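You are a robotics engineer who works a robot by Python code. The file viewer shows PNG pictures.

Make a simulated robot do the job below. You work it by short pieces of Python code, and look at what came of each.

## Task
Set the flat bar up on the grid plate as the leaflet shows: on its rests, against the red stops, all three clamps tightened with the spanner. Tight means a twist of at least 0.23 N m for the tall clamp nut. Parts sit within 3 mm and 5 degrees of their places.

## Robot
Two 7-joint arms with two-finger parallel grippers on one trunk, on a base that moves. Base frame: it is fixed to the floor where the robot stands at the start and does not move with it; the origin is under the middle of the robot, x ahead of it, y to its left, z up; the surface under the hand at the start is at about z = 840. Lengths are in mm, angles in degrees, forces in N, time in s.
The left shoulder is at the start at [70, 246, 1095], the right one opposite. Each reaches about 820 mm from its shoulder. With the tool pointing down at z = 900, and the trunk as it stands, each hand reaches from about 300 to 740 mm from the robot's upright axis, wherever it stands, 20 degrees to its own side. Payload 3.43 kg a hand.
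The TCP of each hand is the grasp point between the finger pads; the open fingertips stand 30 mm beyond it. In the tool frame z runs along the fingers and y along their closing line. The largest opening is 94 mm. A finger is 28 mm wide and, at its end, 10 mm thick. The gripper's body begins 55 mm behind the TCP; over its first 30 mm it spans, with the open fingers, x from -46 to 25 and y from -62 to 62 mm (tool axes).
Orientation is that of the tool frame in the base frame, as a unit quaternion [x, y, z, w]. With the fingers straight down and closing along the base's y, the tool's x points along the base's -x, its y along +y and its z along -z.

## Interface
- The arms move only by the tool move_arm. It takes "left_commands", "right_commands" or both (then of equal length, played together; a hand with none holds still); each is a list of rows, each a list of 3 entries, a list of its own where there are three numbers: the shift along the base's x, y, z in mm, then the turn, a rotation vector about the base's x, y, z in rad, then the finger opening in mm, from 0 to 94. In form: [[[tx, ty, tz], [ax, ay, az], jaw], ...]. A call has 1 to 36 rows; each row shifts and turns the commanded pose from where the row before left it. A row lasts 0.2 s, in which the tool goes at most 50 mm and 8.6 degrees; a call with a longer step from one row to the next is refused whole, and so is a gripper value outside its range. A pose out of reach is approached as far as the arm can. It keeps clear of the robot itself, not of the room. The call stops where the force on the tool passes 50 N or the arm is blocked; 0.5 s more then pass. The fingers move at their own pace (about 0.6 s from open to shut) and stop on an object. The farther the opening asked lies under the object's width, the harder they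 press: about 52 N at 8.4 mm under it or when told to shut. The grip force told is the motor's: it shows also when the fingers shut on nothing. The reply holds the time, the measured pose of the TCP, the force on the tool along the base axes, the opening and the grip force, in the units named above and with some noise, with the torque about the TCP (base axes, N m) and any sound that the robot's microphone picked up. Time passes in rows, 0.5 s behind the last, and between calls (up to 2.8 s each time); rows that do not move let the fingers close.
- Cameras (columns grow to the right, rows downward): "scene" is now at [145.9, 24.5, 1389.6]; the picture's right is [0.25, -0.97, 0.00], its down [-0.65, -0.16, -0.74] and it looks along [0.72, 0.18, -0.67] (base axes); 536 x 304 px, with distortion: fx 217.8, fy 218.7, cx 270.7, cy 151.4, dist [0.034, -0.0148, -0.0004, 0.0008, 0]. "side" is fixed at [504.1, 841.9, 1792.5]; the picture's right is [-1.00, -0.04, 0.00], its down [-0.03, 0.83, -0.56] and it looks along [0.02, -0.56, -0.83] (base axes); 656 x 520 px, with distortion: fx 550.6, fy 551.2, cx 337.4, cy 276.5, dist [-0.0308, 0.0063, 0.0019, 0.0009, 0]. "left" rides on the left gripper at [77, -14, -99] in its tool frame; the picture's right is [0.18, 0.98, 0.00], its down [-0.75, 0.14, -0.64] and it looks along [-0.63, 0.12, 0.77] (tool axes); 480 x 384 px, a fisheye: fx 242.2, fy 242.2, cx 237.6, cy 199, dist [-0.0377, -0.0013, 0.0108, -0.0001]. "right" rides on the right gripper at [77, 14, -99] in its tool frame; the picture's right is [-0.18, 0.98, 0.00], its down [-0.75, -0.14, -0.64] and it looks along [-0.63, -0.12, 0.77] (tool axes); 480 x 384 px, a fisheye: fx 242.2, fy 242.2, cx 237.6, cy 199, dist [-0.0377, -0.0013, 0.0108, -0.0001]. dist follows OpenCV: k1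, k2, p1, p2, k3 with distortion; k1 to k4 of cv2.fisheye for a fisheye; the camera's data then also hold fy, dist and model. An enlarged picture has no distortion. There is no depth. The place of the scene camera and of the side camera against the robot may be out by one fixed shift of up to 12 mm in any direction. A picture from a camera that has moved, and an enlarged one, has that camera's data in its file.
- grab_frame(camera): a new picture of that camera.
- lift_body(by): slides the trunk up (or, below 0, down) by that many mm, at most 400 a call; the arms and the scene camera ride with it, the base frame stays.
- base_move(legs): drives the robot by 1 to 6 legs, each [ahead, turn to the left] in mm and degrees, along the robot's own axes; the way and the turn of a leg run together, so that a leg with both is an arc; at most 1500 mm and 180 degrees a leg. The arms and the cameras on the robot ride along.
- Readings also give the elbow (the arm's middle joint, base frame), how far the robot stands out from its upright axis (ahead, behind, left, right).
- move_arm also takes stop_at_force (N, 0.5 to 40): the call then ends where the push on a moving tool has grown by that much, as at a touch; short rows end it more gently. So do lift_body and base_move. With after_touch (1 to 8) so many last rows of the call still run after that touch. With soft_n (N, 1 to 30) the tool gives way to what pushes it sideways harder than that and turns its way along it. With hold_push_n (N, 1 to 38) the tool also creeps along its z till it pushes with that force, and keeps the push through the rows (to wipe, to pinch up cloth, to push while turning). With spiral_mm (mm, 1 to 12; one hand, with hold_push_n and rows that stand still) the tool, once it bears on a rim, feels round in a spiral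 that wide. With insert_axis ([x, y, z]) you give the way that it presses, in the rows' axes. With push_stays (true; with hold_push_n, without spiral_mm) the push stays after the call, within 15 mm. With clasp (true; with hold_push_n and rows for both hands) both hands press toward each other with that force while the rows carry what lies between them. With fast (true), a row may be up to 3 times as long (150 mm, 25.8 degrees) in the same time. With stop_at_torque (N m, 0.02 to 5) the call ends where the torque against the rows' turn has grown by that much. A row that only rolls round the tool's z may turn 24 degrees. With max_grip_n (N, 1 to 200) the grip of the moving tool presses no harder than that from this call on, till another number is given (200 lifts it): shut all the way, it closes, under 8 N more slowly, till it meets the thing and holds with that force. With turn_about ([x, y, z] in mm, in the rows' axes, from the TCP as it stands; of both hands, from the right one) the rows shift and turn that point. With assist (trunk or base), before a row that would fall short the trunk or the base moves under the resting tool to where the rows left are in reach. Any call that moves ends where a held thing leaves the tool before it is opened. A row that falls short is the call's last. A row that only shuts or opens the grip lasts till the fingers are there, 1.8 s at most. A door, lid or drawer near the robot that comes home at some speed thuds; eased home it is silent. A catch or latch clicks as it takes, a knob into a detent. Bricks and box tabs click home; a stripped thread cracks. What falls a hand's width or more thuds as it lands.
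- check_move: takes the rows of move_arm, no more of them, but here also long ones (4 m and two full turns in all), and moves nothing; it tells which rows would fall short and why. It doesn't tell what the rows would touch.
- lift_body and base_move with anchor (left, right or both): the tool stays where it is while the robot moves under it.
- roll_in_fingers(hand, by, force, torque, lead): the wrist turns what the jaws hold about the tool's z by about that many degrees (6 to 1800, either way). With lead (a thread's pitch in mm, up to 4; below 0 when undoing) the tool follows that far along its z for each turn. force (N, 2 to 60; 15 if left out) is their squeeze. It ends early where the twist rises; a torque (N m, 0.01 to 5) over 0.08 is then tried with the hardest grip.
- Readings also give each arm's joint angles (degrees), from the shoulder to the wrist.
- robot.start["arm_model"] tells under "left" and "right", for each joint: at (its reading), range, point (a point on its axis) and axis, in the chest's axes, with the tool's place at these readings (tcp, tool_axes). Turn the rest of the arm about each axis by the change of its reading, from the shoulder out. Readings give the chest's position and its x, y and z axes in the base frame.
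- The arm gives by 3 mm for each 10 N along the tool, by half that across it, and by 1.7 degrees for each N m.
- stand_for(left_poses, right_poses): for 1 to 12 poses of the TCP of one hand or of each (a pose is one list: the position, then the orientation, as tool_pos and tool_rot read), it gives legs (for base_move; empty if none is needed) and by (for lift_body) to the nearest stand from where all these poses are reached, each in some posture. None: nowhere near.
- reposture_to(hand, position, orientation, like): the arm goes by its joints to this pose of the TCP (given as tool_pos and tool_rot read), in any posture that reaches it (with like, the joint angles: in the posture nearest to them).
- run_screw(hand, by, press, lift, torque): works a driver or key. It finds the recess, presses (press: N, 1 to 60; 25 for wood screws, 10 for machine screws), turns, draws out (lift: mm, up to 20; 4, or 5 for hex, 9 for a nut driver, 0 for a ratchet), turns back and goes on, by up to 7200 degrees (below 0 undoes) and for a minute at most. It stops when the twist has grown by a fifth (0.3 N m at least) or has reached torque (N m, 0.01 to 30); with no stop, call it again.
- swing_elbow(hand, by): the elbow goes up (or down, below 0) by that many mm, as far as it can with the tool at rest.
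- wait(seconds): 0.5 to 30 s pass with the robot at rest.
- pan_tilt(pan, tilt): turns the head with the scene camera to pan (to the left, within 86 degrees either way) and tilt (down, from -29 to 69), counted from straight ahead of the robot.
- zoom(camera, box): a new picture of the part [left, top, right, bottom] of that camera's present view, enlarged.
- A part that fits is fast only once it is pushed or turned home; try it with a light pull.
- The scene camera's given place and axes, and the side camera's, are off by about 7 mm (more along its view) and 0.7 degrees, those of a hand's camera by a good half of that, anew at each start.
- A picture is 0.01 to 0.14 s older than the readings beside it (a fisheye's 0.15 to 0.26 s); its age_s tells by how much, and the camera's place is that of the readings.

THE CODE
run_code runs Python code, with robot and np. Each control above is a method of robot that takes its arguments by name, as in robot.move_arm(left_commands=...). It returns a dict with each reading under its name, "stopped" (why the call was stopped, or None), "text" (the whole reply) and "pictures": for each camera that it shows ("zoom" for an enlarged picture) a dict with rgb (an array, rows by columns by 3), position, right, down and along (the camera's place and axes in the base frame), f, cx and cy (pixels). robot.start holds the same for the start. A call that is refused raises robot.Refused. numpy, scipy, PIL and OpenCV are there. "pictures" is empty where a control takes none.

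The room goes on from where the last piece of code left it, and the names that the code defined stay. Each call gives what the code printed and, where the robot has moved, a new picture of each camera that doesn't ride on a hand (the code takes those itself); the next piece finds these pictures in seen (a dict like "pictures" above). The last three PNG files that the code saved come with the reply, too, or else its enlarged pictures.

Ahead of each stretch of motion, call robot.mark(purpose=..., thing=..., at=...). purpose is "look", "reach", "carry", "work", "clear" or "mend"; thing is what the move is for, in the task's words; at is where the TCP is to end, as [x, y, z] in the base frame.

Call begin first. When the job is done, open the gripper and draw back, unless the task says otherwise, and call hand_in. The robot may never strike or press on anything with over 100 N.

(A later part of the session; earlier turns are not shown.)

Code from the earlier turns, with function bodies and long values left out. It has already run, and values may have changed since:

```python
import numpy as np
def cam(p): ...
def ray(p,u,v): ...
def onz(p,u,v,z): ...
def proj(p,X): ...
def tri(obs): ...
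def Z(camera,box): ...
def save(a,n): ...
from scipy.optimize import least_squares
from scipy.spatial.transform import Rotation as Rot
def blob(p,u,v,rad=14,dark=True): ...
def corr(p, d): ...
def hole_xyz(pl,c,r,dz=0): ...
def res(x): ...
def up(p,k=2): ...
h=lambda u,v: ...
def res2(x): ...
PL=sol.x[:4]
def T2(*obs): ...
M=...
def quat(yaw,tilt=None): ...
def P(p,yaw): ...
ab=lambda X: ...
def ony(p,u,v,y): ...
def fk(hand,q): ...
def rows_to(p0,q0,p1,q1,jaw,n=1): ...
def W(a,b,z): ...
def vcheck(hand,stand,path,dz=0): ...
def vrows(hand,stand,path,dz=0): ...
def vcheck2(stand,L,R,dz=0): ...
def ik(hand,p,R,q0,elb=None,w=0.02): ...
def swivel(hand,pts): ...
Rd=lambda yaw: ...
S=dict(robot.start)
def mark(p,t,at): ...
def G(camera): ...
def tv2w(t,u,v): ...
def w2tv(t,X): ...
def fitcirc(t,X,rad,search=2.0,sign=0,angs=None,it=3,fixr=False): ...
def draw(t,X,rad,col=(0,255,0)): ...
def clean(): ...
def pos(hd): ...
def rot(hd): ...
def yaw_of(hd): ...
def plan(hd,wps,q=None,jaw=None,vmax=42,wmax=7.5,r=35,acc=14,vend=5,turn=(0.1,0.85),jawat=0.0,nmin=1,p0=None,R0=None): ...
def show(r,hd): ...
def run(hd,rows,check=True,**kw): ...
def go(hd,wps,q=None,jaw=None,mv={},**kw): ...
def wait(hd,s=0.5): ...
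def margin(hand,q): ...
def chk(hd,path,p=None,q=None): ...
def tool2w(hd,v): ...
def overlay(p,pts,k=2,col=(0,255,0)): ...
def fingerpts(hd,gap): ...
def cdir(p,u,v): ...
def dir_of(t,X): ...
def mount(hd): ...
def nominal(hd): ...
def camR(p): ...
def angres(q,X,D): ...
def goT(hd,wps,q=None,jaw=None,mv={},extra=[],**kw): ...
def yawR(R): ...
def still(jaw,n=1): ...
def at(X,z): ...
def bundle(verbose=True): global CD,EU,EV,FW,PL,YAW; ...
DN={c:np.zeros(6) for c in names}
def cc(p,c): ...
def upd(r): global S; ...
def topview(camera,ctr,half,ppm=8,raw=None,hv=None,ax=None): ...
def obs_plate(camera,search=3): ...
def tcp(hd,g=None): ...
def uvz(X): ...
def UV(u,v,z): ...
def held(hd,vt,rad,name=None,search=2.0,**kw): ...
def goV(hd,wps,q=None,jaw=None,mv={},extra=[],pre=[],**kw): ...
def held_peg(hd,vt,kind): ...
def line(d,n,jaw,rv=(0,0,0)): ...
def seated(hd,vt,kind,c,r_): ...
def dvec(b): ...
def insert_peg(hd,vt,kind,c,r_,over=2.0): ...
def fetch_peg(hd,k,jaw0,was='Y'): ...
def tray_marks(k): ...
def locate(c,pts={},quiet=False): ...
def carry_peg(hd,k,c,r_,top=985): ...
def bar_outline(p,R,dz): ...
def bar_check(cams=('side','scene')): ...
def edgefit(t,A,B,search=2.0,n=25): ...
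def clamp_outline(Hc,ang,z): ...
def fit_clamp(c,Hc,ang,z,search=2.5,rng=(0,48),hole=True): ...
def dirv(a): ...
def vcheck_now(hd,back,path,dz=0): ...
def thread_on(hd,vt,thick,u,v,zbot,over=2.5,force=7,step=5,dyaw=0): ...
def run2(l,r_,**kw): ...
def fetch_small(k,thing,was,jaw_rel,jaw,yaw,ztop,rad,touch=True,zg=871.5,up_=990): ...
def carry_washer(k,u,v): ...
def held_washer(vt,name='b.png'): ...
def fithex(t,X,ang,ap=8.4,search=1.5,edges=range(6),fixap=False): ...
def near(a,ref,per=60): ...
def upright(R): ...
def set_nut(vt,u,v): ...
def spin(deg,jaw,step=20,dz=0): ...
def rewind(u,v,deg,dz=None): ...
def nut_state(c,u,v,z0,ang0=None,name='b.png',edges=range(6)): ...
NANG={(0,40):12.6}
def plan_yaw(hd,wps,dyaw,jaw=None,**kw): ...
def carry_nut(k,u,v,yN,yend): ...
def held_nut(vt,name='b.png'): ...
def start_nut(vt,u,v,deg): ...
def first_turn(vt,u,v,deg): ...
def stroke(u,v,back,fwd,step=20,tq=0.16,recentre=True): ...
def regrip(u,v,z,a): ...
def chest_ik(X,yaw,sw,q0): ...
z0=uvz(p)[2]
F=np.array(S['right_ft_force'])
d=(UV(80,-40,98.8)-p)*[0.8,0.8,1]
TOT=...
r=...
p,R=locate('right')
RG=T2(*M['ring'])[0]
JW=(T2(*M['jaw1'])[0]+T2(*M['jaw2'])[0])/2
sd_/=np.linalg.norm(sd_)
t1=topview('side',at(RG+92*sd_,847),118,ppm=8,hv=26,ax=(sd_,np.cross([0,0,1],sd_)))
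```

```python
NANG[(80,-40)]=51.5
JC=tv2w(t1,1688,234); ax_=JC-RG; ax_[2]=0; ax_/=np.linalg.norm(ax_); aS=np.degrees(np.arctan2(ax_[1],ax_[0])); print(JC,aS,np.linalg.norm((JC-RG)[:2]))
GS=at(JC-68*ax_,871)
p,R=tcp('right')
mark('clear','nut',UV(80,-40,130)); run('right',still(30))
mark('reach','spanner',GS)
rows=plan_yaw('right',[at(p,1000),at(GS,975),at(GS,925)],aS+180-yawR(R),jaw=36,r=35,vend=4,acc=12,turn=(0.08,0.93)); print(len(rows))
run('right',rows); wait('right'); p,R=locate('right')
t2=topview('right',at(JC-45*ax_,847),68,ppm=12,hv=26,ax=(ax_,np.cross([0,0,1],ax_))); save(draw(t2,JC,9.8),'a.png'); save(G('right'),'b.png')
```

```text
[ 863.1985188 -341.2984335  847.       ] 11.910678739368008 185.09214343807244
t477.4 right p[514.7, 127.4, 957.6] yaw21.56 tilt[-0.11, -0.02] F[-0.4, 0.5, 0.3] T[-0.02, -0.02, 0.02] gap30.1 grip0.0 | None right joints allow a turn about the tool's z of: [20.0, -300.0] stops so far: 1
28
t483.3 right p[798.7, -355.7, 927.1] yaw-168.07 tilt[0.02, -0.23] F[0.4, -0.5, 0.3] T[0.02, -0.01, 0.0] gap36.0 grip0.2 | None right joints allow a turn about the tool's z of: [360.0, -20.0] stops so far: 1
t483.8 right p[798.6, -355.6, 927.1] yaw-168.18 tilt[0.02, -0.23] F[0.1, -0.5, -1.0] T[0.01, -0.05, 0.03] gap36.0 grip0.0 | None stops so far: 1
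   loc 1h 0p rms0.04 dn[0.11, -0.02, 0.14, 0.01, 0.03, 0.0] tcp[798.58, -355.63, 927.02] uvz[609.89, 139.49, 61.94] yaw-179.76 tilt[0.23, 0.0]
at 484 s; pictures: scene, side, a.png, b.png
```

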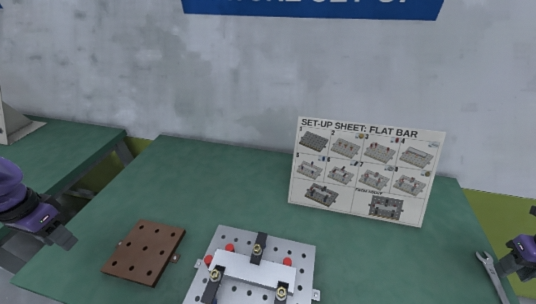

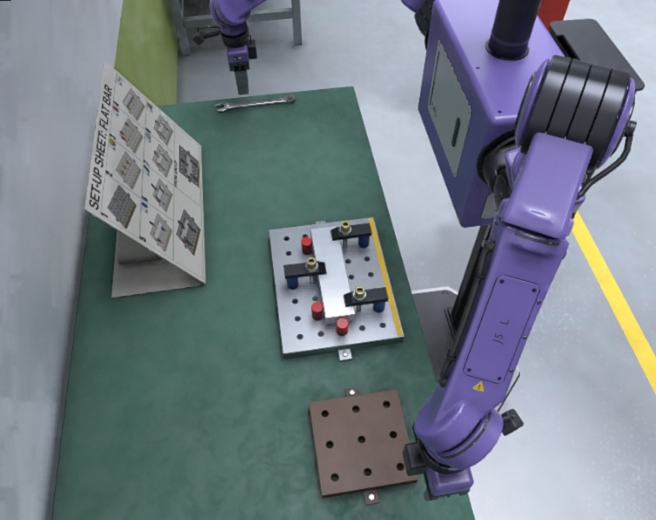

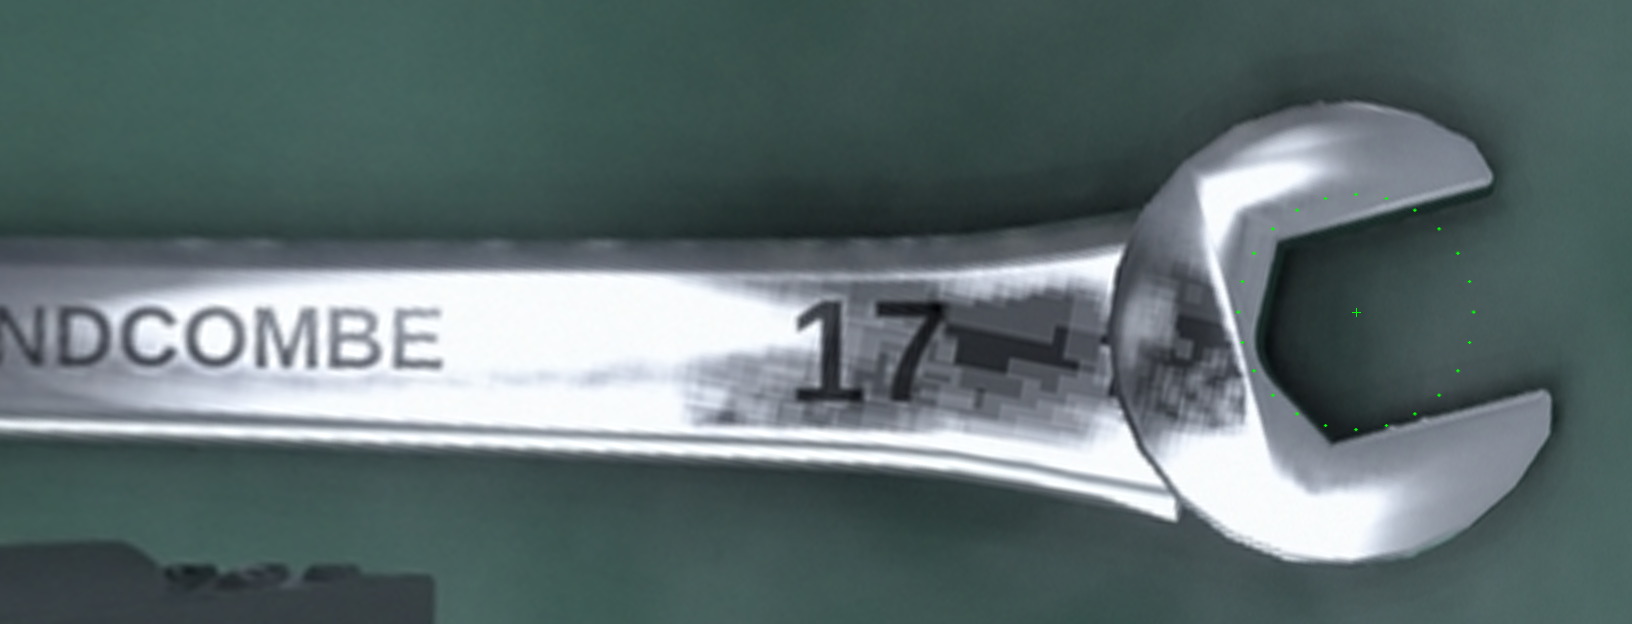

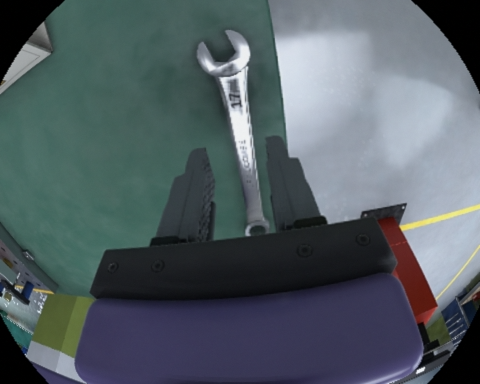

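```python
A1=tv2w(t2,0,337); A2=tv2w(t2,1100,356.5); ax2=(A2-A1)/np.linalg.norm(A2-A1); aS=np.degrees(np.arctan2(ax2[1],ax2[0])); GS=at(tv2w(t2,530,346.5),871); print(aS,GS)
mark('reach','spanner',GS)
goV('right',[at(GS,876.5)],quat(aS+180),34,vmax=20,acc=8,vend=4,turn=(0,0.6))
run('right',line([0,0,-11],5,34)+still(34,1),stop_at_force=3)
wait('right'); p,R=locate('right')
n2=np.cross([0,0,1],ax2)
t3=topview('right',at(p+35*ax2,847),58,ppm=14,hv=24,ax=(ax2,n2)); save(draw(t3,at(p,847),0.1),'a.png'); save(G('right'),'b.png')
for w in(-1,1): print(w,edgefit(t3,at(p,847)-5*ax2+w*9.2*n2,at(p,847)+40*ax2+w*9.6*n2,search=3,n=10).round(2))
```

```text
10.895087206215525 [ 796.48986064 -358.34998102  871.        ]
t485.1 right p[795.0, -357.5, 873.4] yaw-169.09 tilt[-0.25, 0.21] F[0.3, -1.0, -1.3] T[0.01, 0.02, 0.02] gap34.1 grip0.1 | None right joints allow a turn about the tool's z of: [360.0, -20.0] stops so far: 1
t486.4 right p[796.3, -358.0, 869.7] yaw-169.09 tilt[-0.24, 0.09] F[0.6, 0.1, 0.9] T[0.0, -0.05, 0.01] gap34.1 grip0.1 | stopped in row 4 (right hand): the force on the tool changed by as much as was asked; the commanded pose now lies on the row's line, as far along as the tool got right joints allow a turn about the tool's z of: [360.0, -20.0] stops so far: 1 stopped in row 4 (right hand): the force on the tool changed by as much as was asked; the commanded pose now lies on the row's line, as far along as the tool got
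t486.9 right p[796.3, -358.0, 869.7] yaw-169.09 tilt[-0.24, 0.09] F[0.2, 0.3, 1.1] T[0.04, -0.01, -0.01] gap34.1 grip0.1 | None stops so far: 1
   loc 0h 0p rms0.00 dn[0.53, -0.64, -0.08, 0.01, 0.01, 0.0] tcp[795.76, -357.48, 870.03] uvz[611.14, 136.36, 4.95] yaw-180.64 tilt[-0.12, -0.11]
-1 [-0.03 -0.15  2.73 -0.24 -0.39  0.3   0.21  0.12 -0.15 -0.72]
1 [-0.69 -0.66 -0.6  -0.48 -0.45 -0.39 -0.3  -0.24  0.03  0.54]
at 487 s; pictures: scene, side, a.png, b.png
```

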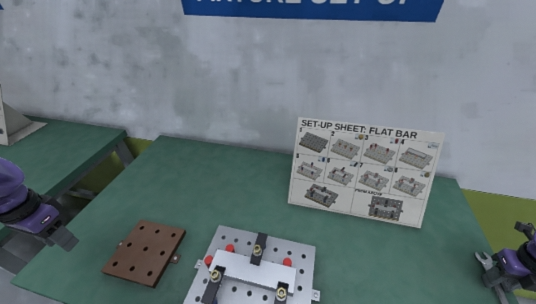

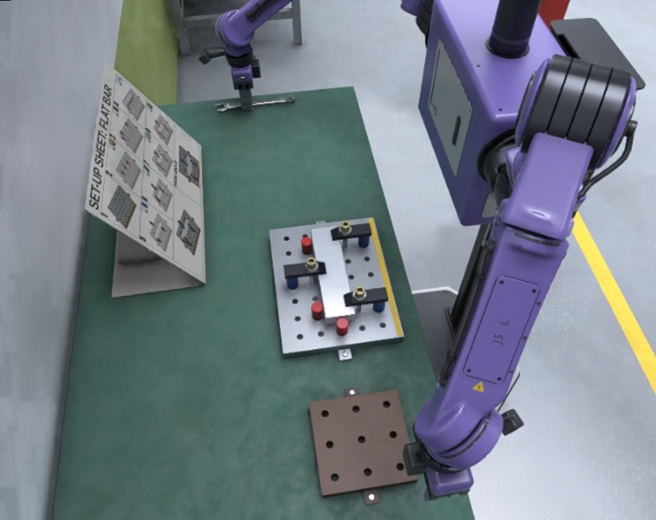

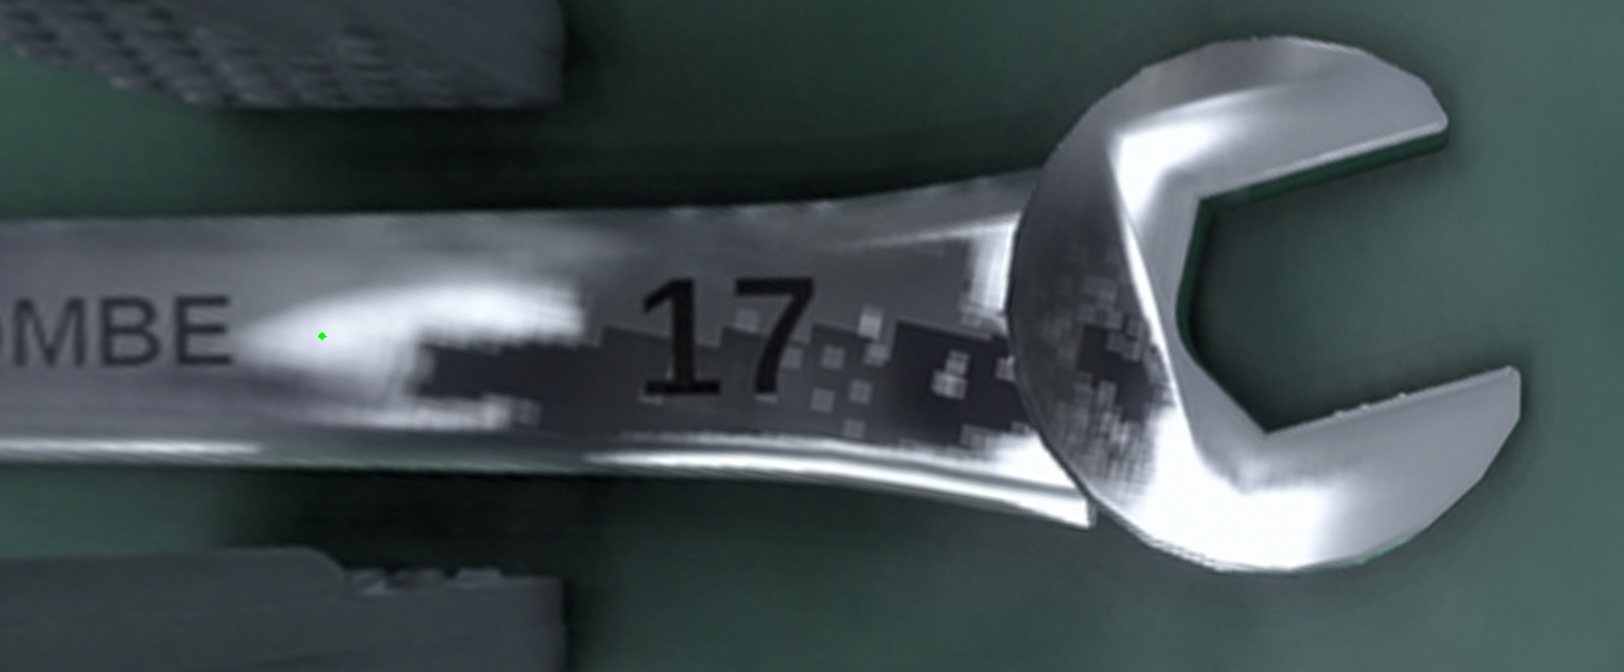

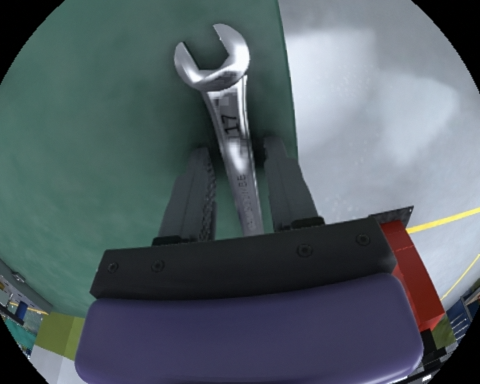

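```python
mark('reach','spanner',at(p,870.3))
run('right',line(-0.2*n2+[0,0,0.3],1,34)+still(0))
p,R=locate('right'); PS=at(p,870.4); YS=yawR(R); 
JZ=23.6
def jaw_pose(c0=None,a0=15.0,name='a.png'):
    """jaw in the tool frame; angle is counted anticlockwise from above, from tool +x"""
    p,R=tcp('right'); e1=R.apply([1,0,0]); e2=-R.apply([0,1,0]); c=np.array([70.6,1.6]) if c0 is None else np.array(c0)
    t=topview('right',p+R.apply([68,0,JZ]),26,ppm=20,hv=23,ax=(e1,e2)); O=p+R.apply([0,0,JZ]); a=a0
    Wd=lambda q:O+q[0]*e1+q[1]*e2
    for it in range(2):
        d=np.array([np.cos(np.radians(a)),np.sin(np.radians(a))]); n_=np.array([-d[1],d[0]]); res_=[]
        for w,off in((1,8.75),(-1,8.7)):
            e=edgefit(t,Wd(c-3*d+w*off*n_),Wd(c+10*d+w*off*n_),search=1.0 if it==0 else 0.4,n=20); s=np.linspace(-3,10,20)
            f=least_squares(lambda x:x[0]+x[1]*s-e,[np.median(e),0],loss='cauchy',f_scale=0.05); res_.append((w*off+f.x[0],np.degrees(f.x[1])))
        th=np.median(edgefit(t,Wd(c-9.8*d-0.6*n_),Wd(c-9.8*d+0.6*n_),search=1.6 if it==0 else 0.5,n=5))
        c=c+n_*(res_[0][0]+res_[1][0])/2-d*th; a+=(res_[0][1]+res_[1][1])/2
    print('   jaw',c.round(2),'angle',round(a,2),'gap',round(res_[0][0]-res_[1][0],2),np.round(res_,2).tolist())
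    d=np.array([np.cos(np.radians(a)),np.sin(np.radians(a))])
    for k in range(6): draw(t,Wd(c+9.81*np.array([np.cos(np.radians(a+60*k)),np.sin(np.radians(a+60*k))])),0.02)
    if name: save(t['ov'],name)
    return c,a,t['ov']
c1,a1,i1=jaw_pose()
mark('carry','spanner',UV(170,-30,92))
run('right',line([0,0,8],1,0)+line([0,0,42],2,0)+still(0,3))
p,R=locate('right'); c2,a2,i2=jaw_pose(c1,a1); save(np.hstack([i1,i2]),'a.png'); save(Z('side',[195,60,315,135]),'b.png')
```

```text
t487.6 right p[796.0, -357.7, 870.7] yaw-169.09 tilt[-0.25, 0.21] F[-0.1, 1.1, 0.8] T[0.03, 0.03, 0.02] gap18.0 grip52.1 | None right joints allow a turn about the tool's z of: [360.0, -20.0] stops so far: 1
   loc 0h 0p rms0.00 dn[-0.59, -0.32, -0.6, 0.01, -0.01, -0.0] tcp[795.36, -358.3, 870.47] uvz[611.86, 135.8, 5.4] yaw-180.73 tilt[-0.1, -0.22]
   jaw [69.43  1.79] angle 15.0 gap 17.09 [[8.55, 1.04], [-8.54, 0.61]]
t488.9 right p[795.3, -356.9, 919.5] yaw-168.98 tilt[-0.13, 0.1] F[-0.6, -0.7, -1.7] T[0.0, -0.03, -0.02] gap18.0 grip52.0 | None right joints allow a turn about the tool's z of: [360.0, -20.0] stops so far: 1
   loc 1h 0p rms0.07 dn[-0.0, -0.38, 0.36, 0.02, 0.07, -0.02] tcp[794.74, -357.41, 919.59] uvz[610.86, 135.37, 54.51] yaw-180.59 tilt[-0.13, -0.13]
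   jaw [69.34  2.11] angle 15.2 gap 17.5 [[8.87, -0.28], [-8.63, -0.38]]
at 489 s; pictures: scene, side, b.png
```

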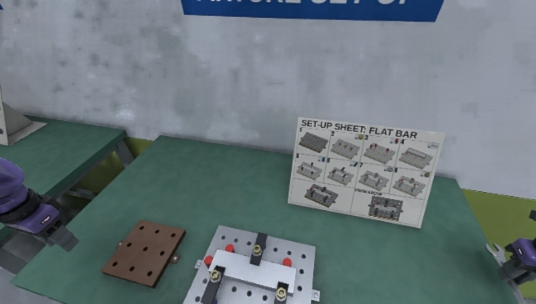

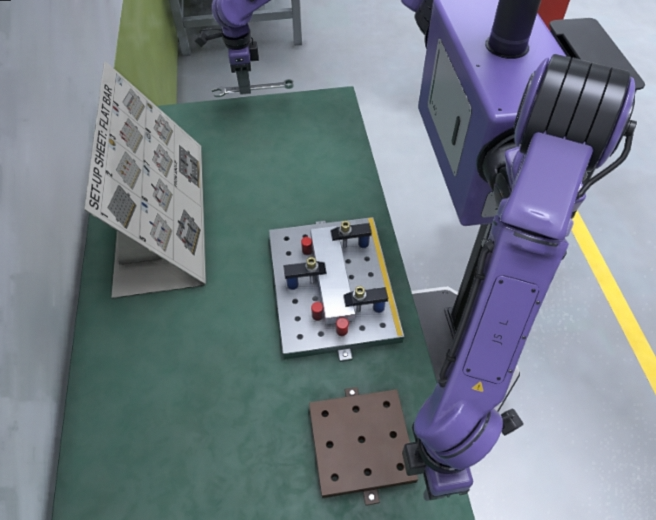

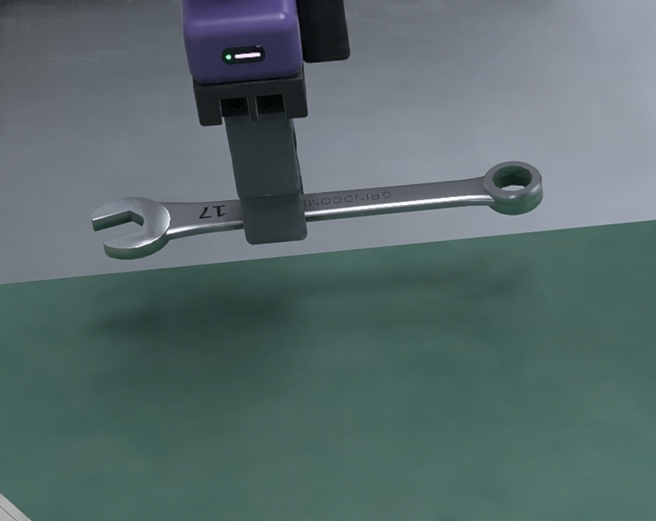

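```python
JCc=np.array([69.35,2.05]); JA=15.2; WZ=70+JZ
def jaw_vec(): return np.array([JCc[0],-JCc[1],JZ])
def sp_pose(u,v,yaw,back):
    Rm=Rot.from_quat(quat(yaw)); mouth=dirv(yaw+180+JA)
    return UV(u,v,70)-back*mouth-Rm.apply(jaw_vec())
def sp_yaw(u,v,ref): return near(NANG[(u,v)]+30-180-JA,ref)
y1=sp_yaw(80,-40,245); pre=sp_pose(80,-40,y1,27); print(y1,uvz(pre))
p,R=tcp('right'); mark('carry','spanner',pre)
rows=plan_yaw('right',[at(p,990),at(pre,990),pre],y1-yawR(R)%360,r=35,vend=3,acc=11,turn=(0.3,0.9),vmax=38); print(len(rows))
run('right',rows); wait('right'); p,R=locate('right'); print(uvz(pre))
c3,a3,i3=jaw_pose(JCc,JA,name=None); save(np.hstack([i2,i3]),'j1.png'); save(up(G('right')),'j2.png')
zt,a=nut_state('right',80,-40,73.1,51.5,name='j3.png')
```

```text
246.3 [163.12557975 -87.70406275  93.6       ]
19
t493.3 right p[487.8, 34.8, 961.6] yaw-113.57 tilt[0.16, 0.38] F[0.0, 0.4, -1.3] T[0.04, -0.02, 0.04] gap18.0 grip52.3 | None right joints allow a turn about the tool's z of: [300.0, -70.0] stops so far: 1
t493.8 right p[488.0, 34.8, 961.1] yaw-113.57 tilt[0.16, 0.38] F[0.5, -0.7, -1.6] T[0.03, -0.03, -0.02] gap18.0 grip51.9 | None stops so far: 1
   loc 3h 0p rms0.19 dn[0.78, 1.58, -0.86, 0.01, 0.0, -0.05] tcp[486.57, 35.57, 961.67] uvz[163.89, -87.35, 96.59] yaw-125.20 tilt[-0.28, 0.14]
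[163.12557975 -87.70406275  93.6       ]
   jaw [69.36  1.89] angle 15.05 gap 16.88 [[8.44, 0.05], [-8.44, 0.0]]
   nut right hex [ 80.13 -40.44  74.22] normal 49.25 ap 8.34 0.67 bore [ 80.03 -40.1   74.08] 5.58 0.82
at 494 s; pictures: scene, side, j2.png, j3.png
```

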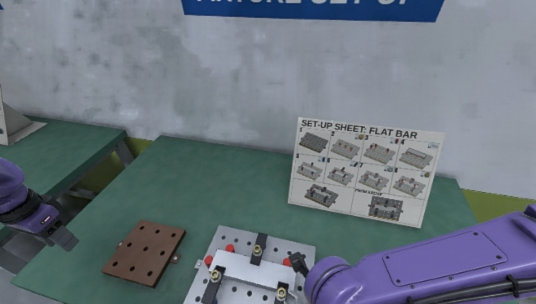

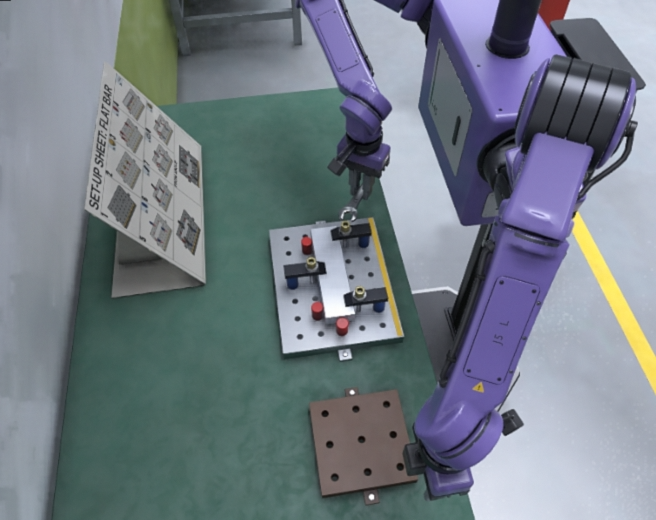

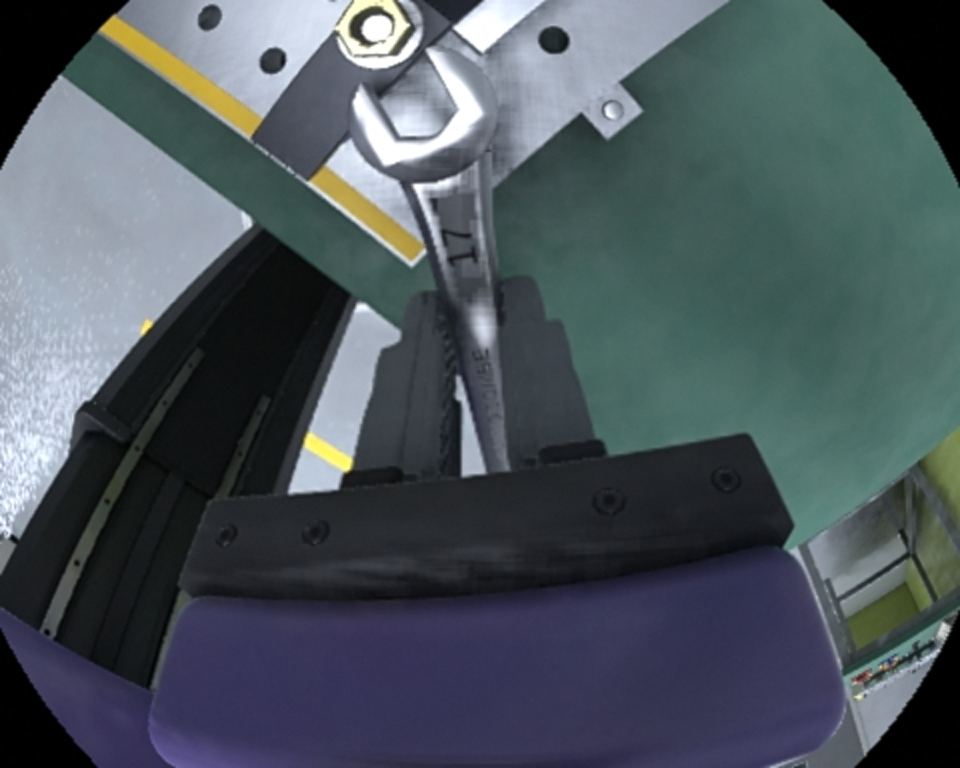

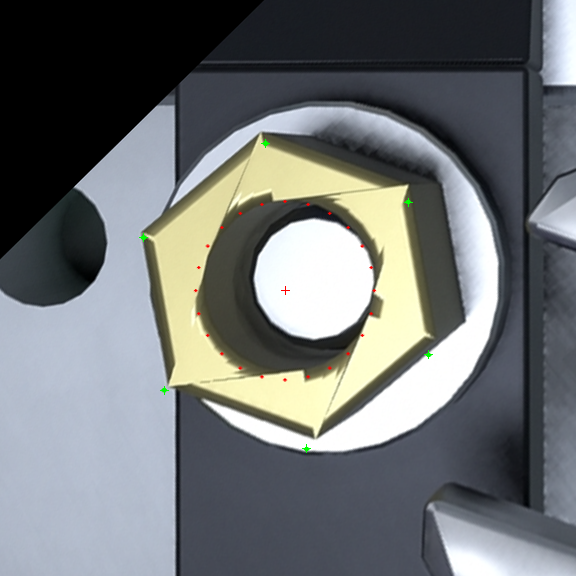

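```python
JCc=np.array([69.35,1.95]); JA=15.1; NANG[(80,-40)]=51.7
def jaw_off(u,v):
    p,R=tcp('right'); J=p+R.apply(jaw_vec()); m=dirv(yawR(R)+180+JA); d=UV(u,v,70)-J
    print('   nut from jaw centre: along',round(d@m,2),'across',round(d@np.cross([0,0,1],m),2),'jaw top z',round(uvz(J)[2],2)); return d@m
def slide_on(u,v):
    p,R=tcp('right'); y=sp_yaw(u,v,yawR(R)); m=dirv(y+180+JA)
    a_=sp_pose(u,v,y,21); rv=upright(R)+[0,0,np.radians(y-yawR(R))]
    mark('work','spanner',sp_pose(u,v,y,0))
    r=run('right',line(a_-p,2,0,rv=rv)+line(m*22,7,0)+still(0,2),stop_at_force=6)
    wait('right'); locate('right'); return jaw_off(u,v)
slide_on(80,-40)
c3,a3,i3=jaw_pose(JCc,JA,name='j1.png')
```

```text
t496.4 right p[490.5, 61.8, 957.5] yaw-113.99 tilt[-0.2, -0.54] F[0.6, -0.3, -2.5] T[0.02, 0.01, 0.03] gap18.0 grip52.2 | stopped in row 11 (right hand): the force on the tool changed by as much as was asked; the commanded pose now lies on the row's line, as far along as the tool got right joints allow a turn about the tool's z of: [250.0, -70.0] stops so far: 1 stopped in row 11 (right hand): the force on the tool changed by as much as was asked; the commanded pose now lies on the row's line, as far along as the tool got
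t496.9 right p[490.5, 61.8, 957.1] yaw-113.99 tilt[-0.26, -0.44] F[-0.2, -0.7, -1.2] T[0.01, -0.02, -0.01] gap18.0 grip52.4 | None stops so far: 1
   loc 7h 0p rms0.35 dn[1.14, 0.64, 0.23, 0.02, 0.05, -0.04] tcp[490.05, 60.88, 958.29] uvz[139.8, -78.85, 93.22] yaw-125.58 tilt[0.48, -0.19]
   nut from jaw centre: along 2.36 across 0.71 jaw top z 69.01
   jaw [69.28  2.31] angle 15.62 gap 17.77 [[8.9, -0.25], [-8.87, -0.21]]
at 497 s; pictures: scene, side, j1.png
```

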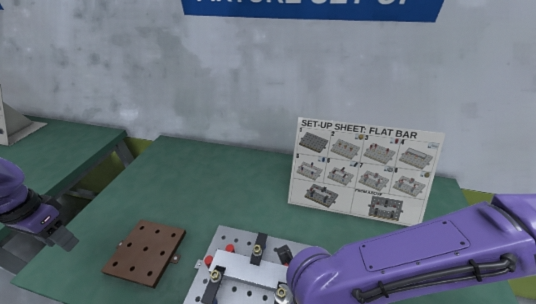

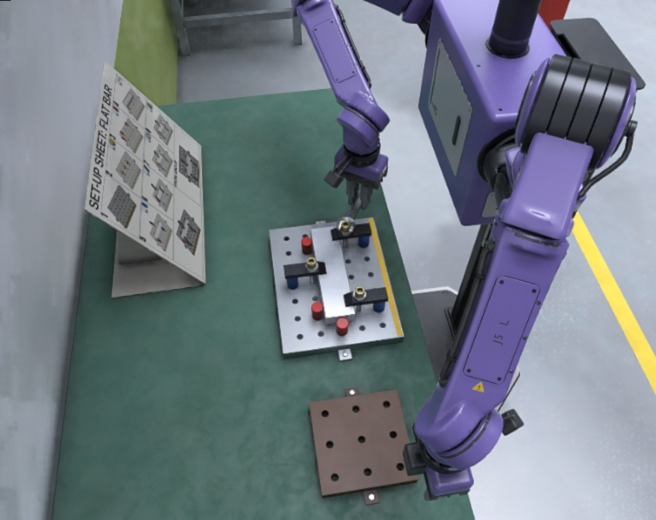

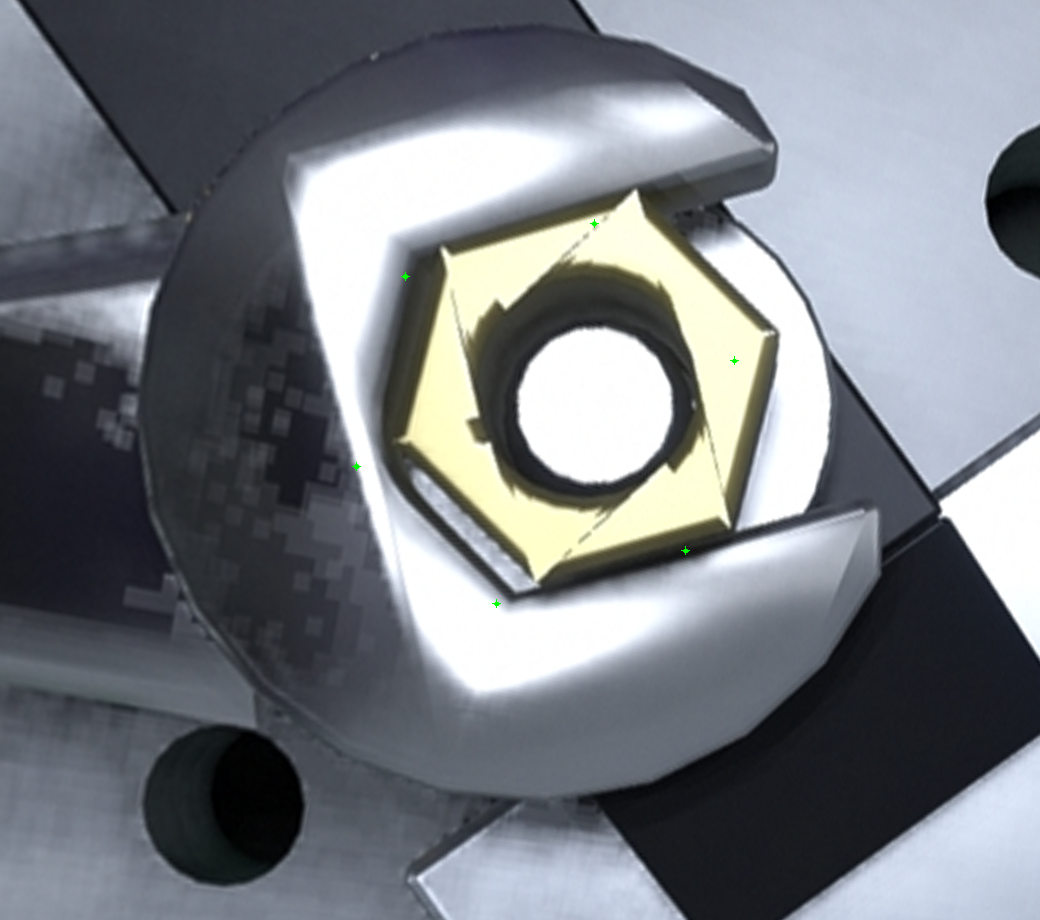

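```python
JCc=np.array([71.4,2.5])
def twist(u,v):
    p,R=tcp('right'); r_=(p-UV(u,v,70))/1000; F=np.array(S['right_ft_force']); T=S['right_ft_torque'][2]+r_[0]*F[1]-r_[1]*F[0]
    return T
def swing(u,v,deg,step=4,tq=0.7):
    p,R=tcp('right'); ab_=UV(u,v,0)-p; ab_[2]=0
    r=run('right',spin(deg,0,step=step)+still(0,4),turn_about=ab_.tolist(),stop_at_torque=tq)
    p,R=locate('right'); T=twist(u,v); print('   TWIST',round(T,3)); jaw_off(u,v); return T
mark('work','clamp nut',sp_pose(80,-40,y1-45,0))
T=swing(80,-40,30)
c3,a3,i3=jaw_pose(JCc-[2,0.5],JA,name='j1.png')
```

```text
t499.4 right p[461.3, 83.2, 958.2] yaw-143.75 tilt[-0.48, -0.76] F[1.4, -1.9, -2.3] T[-0.2, 0.03, 0.03] gap18.0 grip51.9 | None right joints allow a turn about the tool's z of: [180.0, -110.0] stops so far: 1
   loc 9h 0p rms0.30 dn[-0.08, 0.86, -0.18, -0.02, 0.01, -0.07] tcp[460.87, 82.31, 958.5] uvz[112.92, -103.12, 93.42] yaw-155.34 tilt[0.67, -0.65]
   TWIST 0.198
   nut from jaw centre: along 0.38 across 1.16 jaw top z 68.72
   jaw [69.24  2.72] angle 15.95 gap 17.76 [[8.92, 0.97], [-8.85, 0.64]]
at 499 s; pictures: scene, side, j1.png
```

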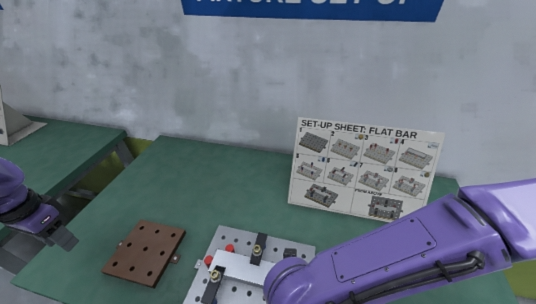

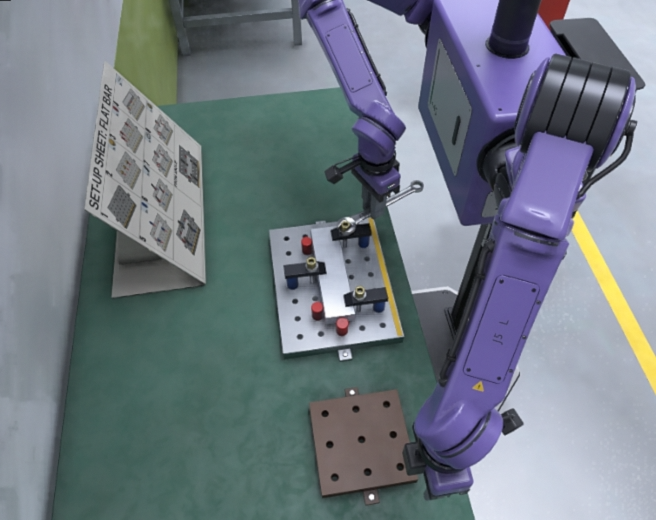

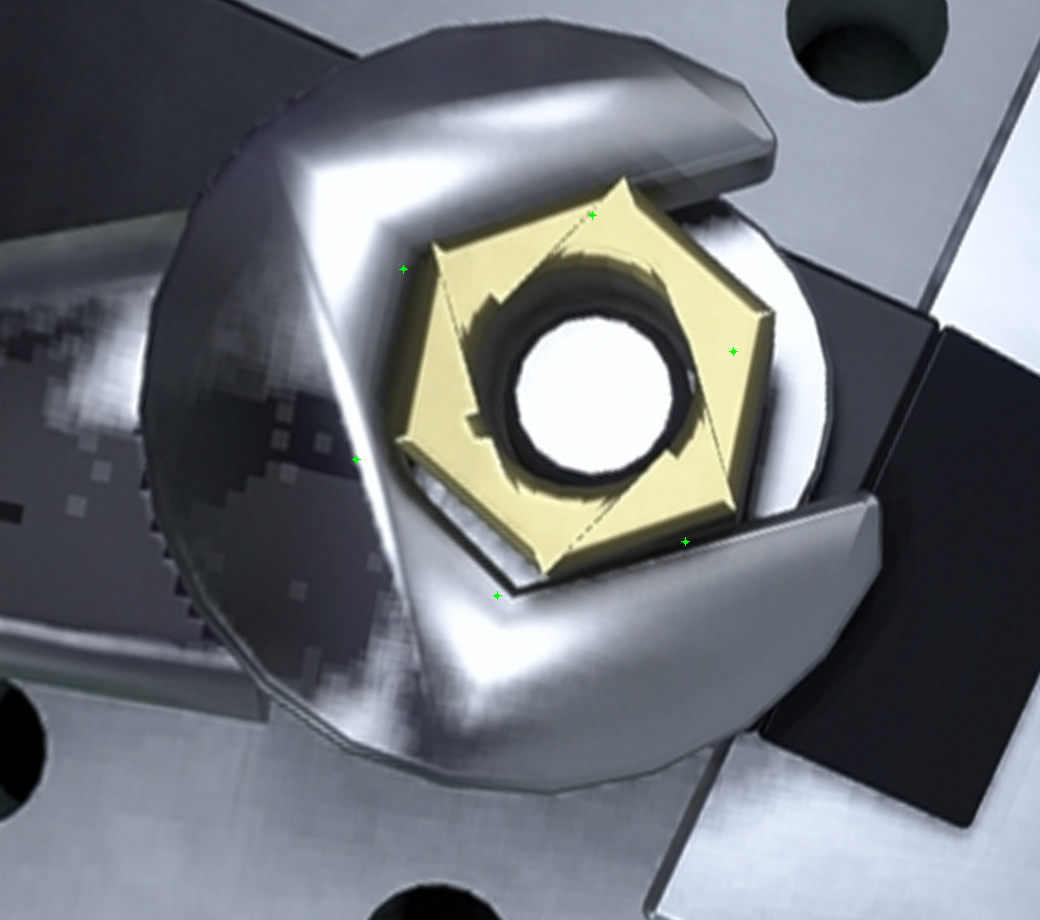

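```python
T=swing(80,-40,22)
c3,a3,i3=jaw_pose(JCc-[2,0.5],JA+0.5,name='j1.png')
```

```text
t501.5 right p[448.6, 105.5, 957.1] yaw-165.41 tilt[-0.18, -0.37] F[2.0, -2.3, -2.3] T[-0.2, -0.06, 0.26] gap18.0 grip52.3 | None right joints allow a turn about the tool's z of: [110.0, -130.0] stops so far: 1
   loc 8h 0p rms0.13 dn[0.87, 0.38, -0.04, -0.01, 0.05, -0.0] tcp[448.03, 105.49, 957.95] uvz[87.63, -111.03, 92.87] yaw-176.96 tilt[0.23, -0.3]
   TWIST 0.46
   nut from jaw centre: along 0.43 across 1.38 jaw top z 68.87
   jaw [69.37  2.44] angle 15.27 gap 17.55 [[8.95, -1.61], [-8.6, 0.01]]
at 502 s; pictures: scene, side, j1.png
```

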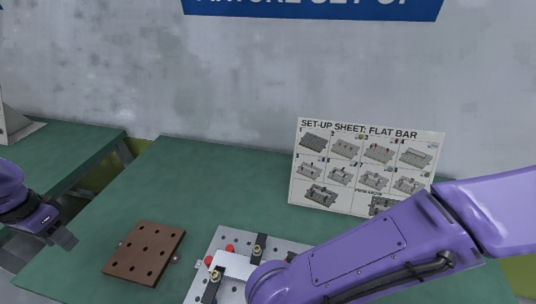

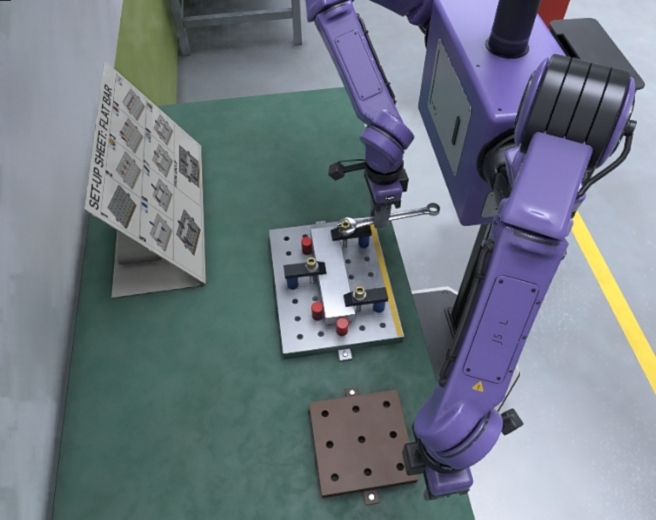

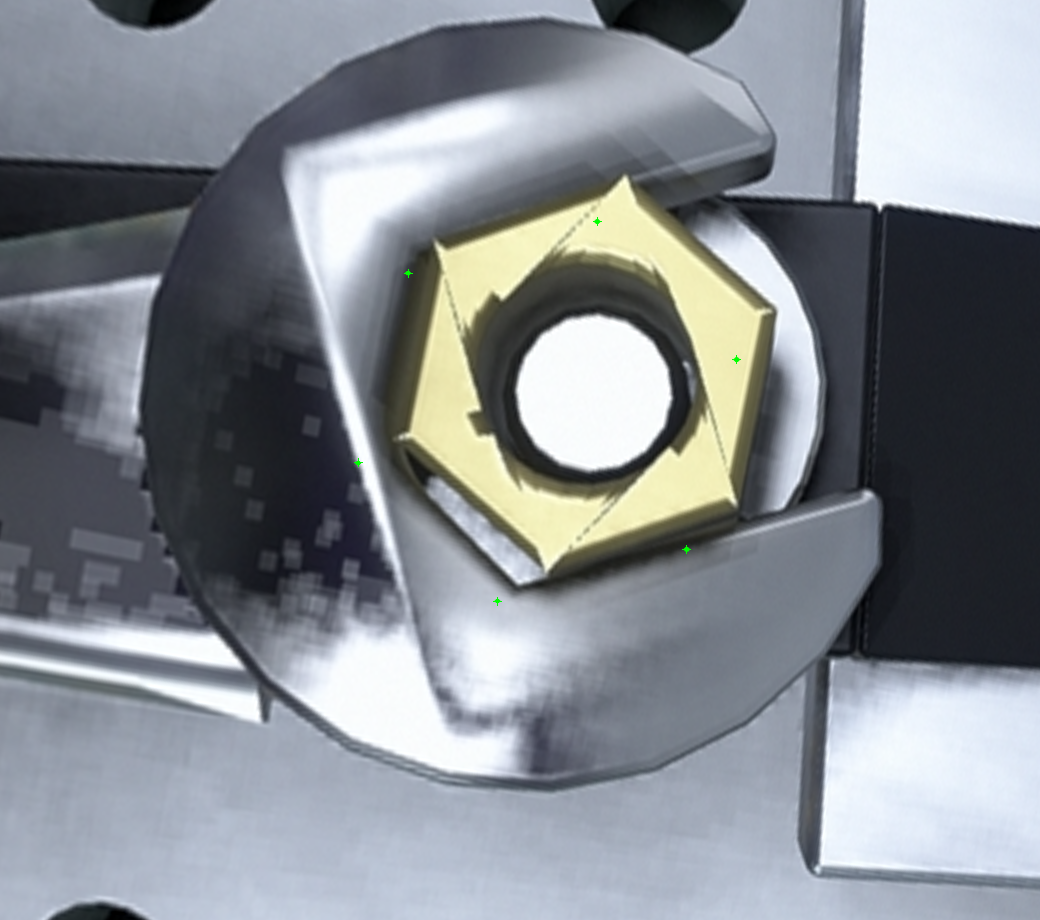

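```python
TW={(80,-40):T}
def off_nut(u,v):
    p,R=tcp('right'); ab_=UV(u,v,0)-p; ab_[2]=0
    mark('clear','clamp nut',p-24*dirv(yawR(R)+180+JA))
    run('right',spin(-2.5,0)+still(0,2),turn_about=ab_.tolist())
    p,R=locate('right'); print('   twist',round(twist(u,v),2)); m=dirv(yawR(R)+180+JA+1.5)
    r=run('right',line(-m*22,5,0),stop_at_force=8); assert not r['stopped']
    DN['right']=np.zeros(6)
def to_nut(u,v,ref):
    p,R=tcp('right'); y=sp_yaw(u,v,ref); pre=sp_pose(u,v,y,28); print('yaw',y,uvz(pre).round(1))
    mark('carry','spanner',pre); top=PL[2]+WZ+30
    rows=plan_yaw('right',[at(p,top),at(pre,top),pre],y-yawR(R)%360,r=14,vend=3,acc=9,turn=(0.2,0.8),vmax=30)
    run('right',rows); wait('right'); locate('right'); jaw_off(u,v); return y
off_nut(80,-40)
c3,a3,i3=jaw_pose(JCc-[2,0.5],JA,name='j1.png')
locate('side',quiet=True); nut_state('side',0,40,73.1,12.6,name='j3.png')
y2=to_nut(0,40,207); save(up(G('right')),'j2.png')
```

```text
t502.2 right p[449.1, 104.0, 957.0] yaw-163.68 tilt[-0.18, -0.37] F[0.5, -0.1, -2.0] T[-0.02, -0.03, -0.04] gap18.0 grip51.9 | None right joints allow a turn about the tool's z of: [120.0, -130.0] stops so far: 1
   loc 8h 0p rms0.24 dn[-0.51, 0.1, 0.3, -0.02, -0.33, 0.35] tcp[448.2, 103.83, 958.1] uvz[89.3, -111.2, 93.02] yaw-175.59 tilt[0.2, -0.29]
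   twist -0.02
t503.7 right p[429.7, 93.3, 956.9] yaw-163.32 tilt[-0.31, -0.28] F[0.5, 0.7, -1.6] T[0.02, 0.0, -0.02] gap18.0 grip51.9 | None right joints allow a turn about the tool's z of: [120.0, -130.0] stops so far: 1
   jaw [69.21  2.84] angle 15.41 gap 17.79 [[8.96, 0.43], [-8.83, 0.07]]
   nut side hex [-1.000e-02  3.994e+01  7.279e+01] normal 12.64 ap 7.99 0.85 bore [-2.000e-02  3.978e+01  7.280e+01] 5.73 0.81
yaw 207.5 [ 36.4 -52.   93.6]
t505.9 right p[493.6, 166.9, 959.4] yaw-152.46 tilt[-0.53, -0.25] F[0.0, -0.3, -1.8] T[0.0, -0.03, -0.02] gap18.0 grip52.2 | None right joints allow a turn about the tool's z of: [100.0, -110.0] stops so far: 1
t506.4 right p[493.5, 166.7, 959.5] yaw-152.46 tilt[-0.53, -0.25] F[0.0, -0.3, -1.3] T[-0.01, -0.05, -0.01] gap18.0 grip52.0 | None stops so far: 1
   loc 5h 0p rms0.14 dn[1.57, 0.95, -1.08, 0.01, 0.06, 0.04] tcp[493.7, 166.27, 960.19] uvz[37.3, -54.05, 95.11] yaw-164.16 tilt[0.15, -0.53]
   nut from jaw centre: along 30.48 across -0.24 jaw top z 70.83
at 506 s; pictures: scene, side, j1.png, j3.png, j2.png
```

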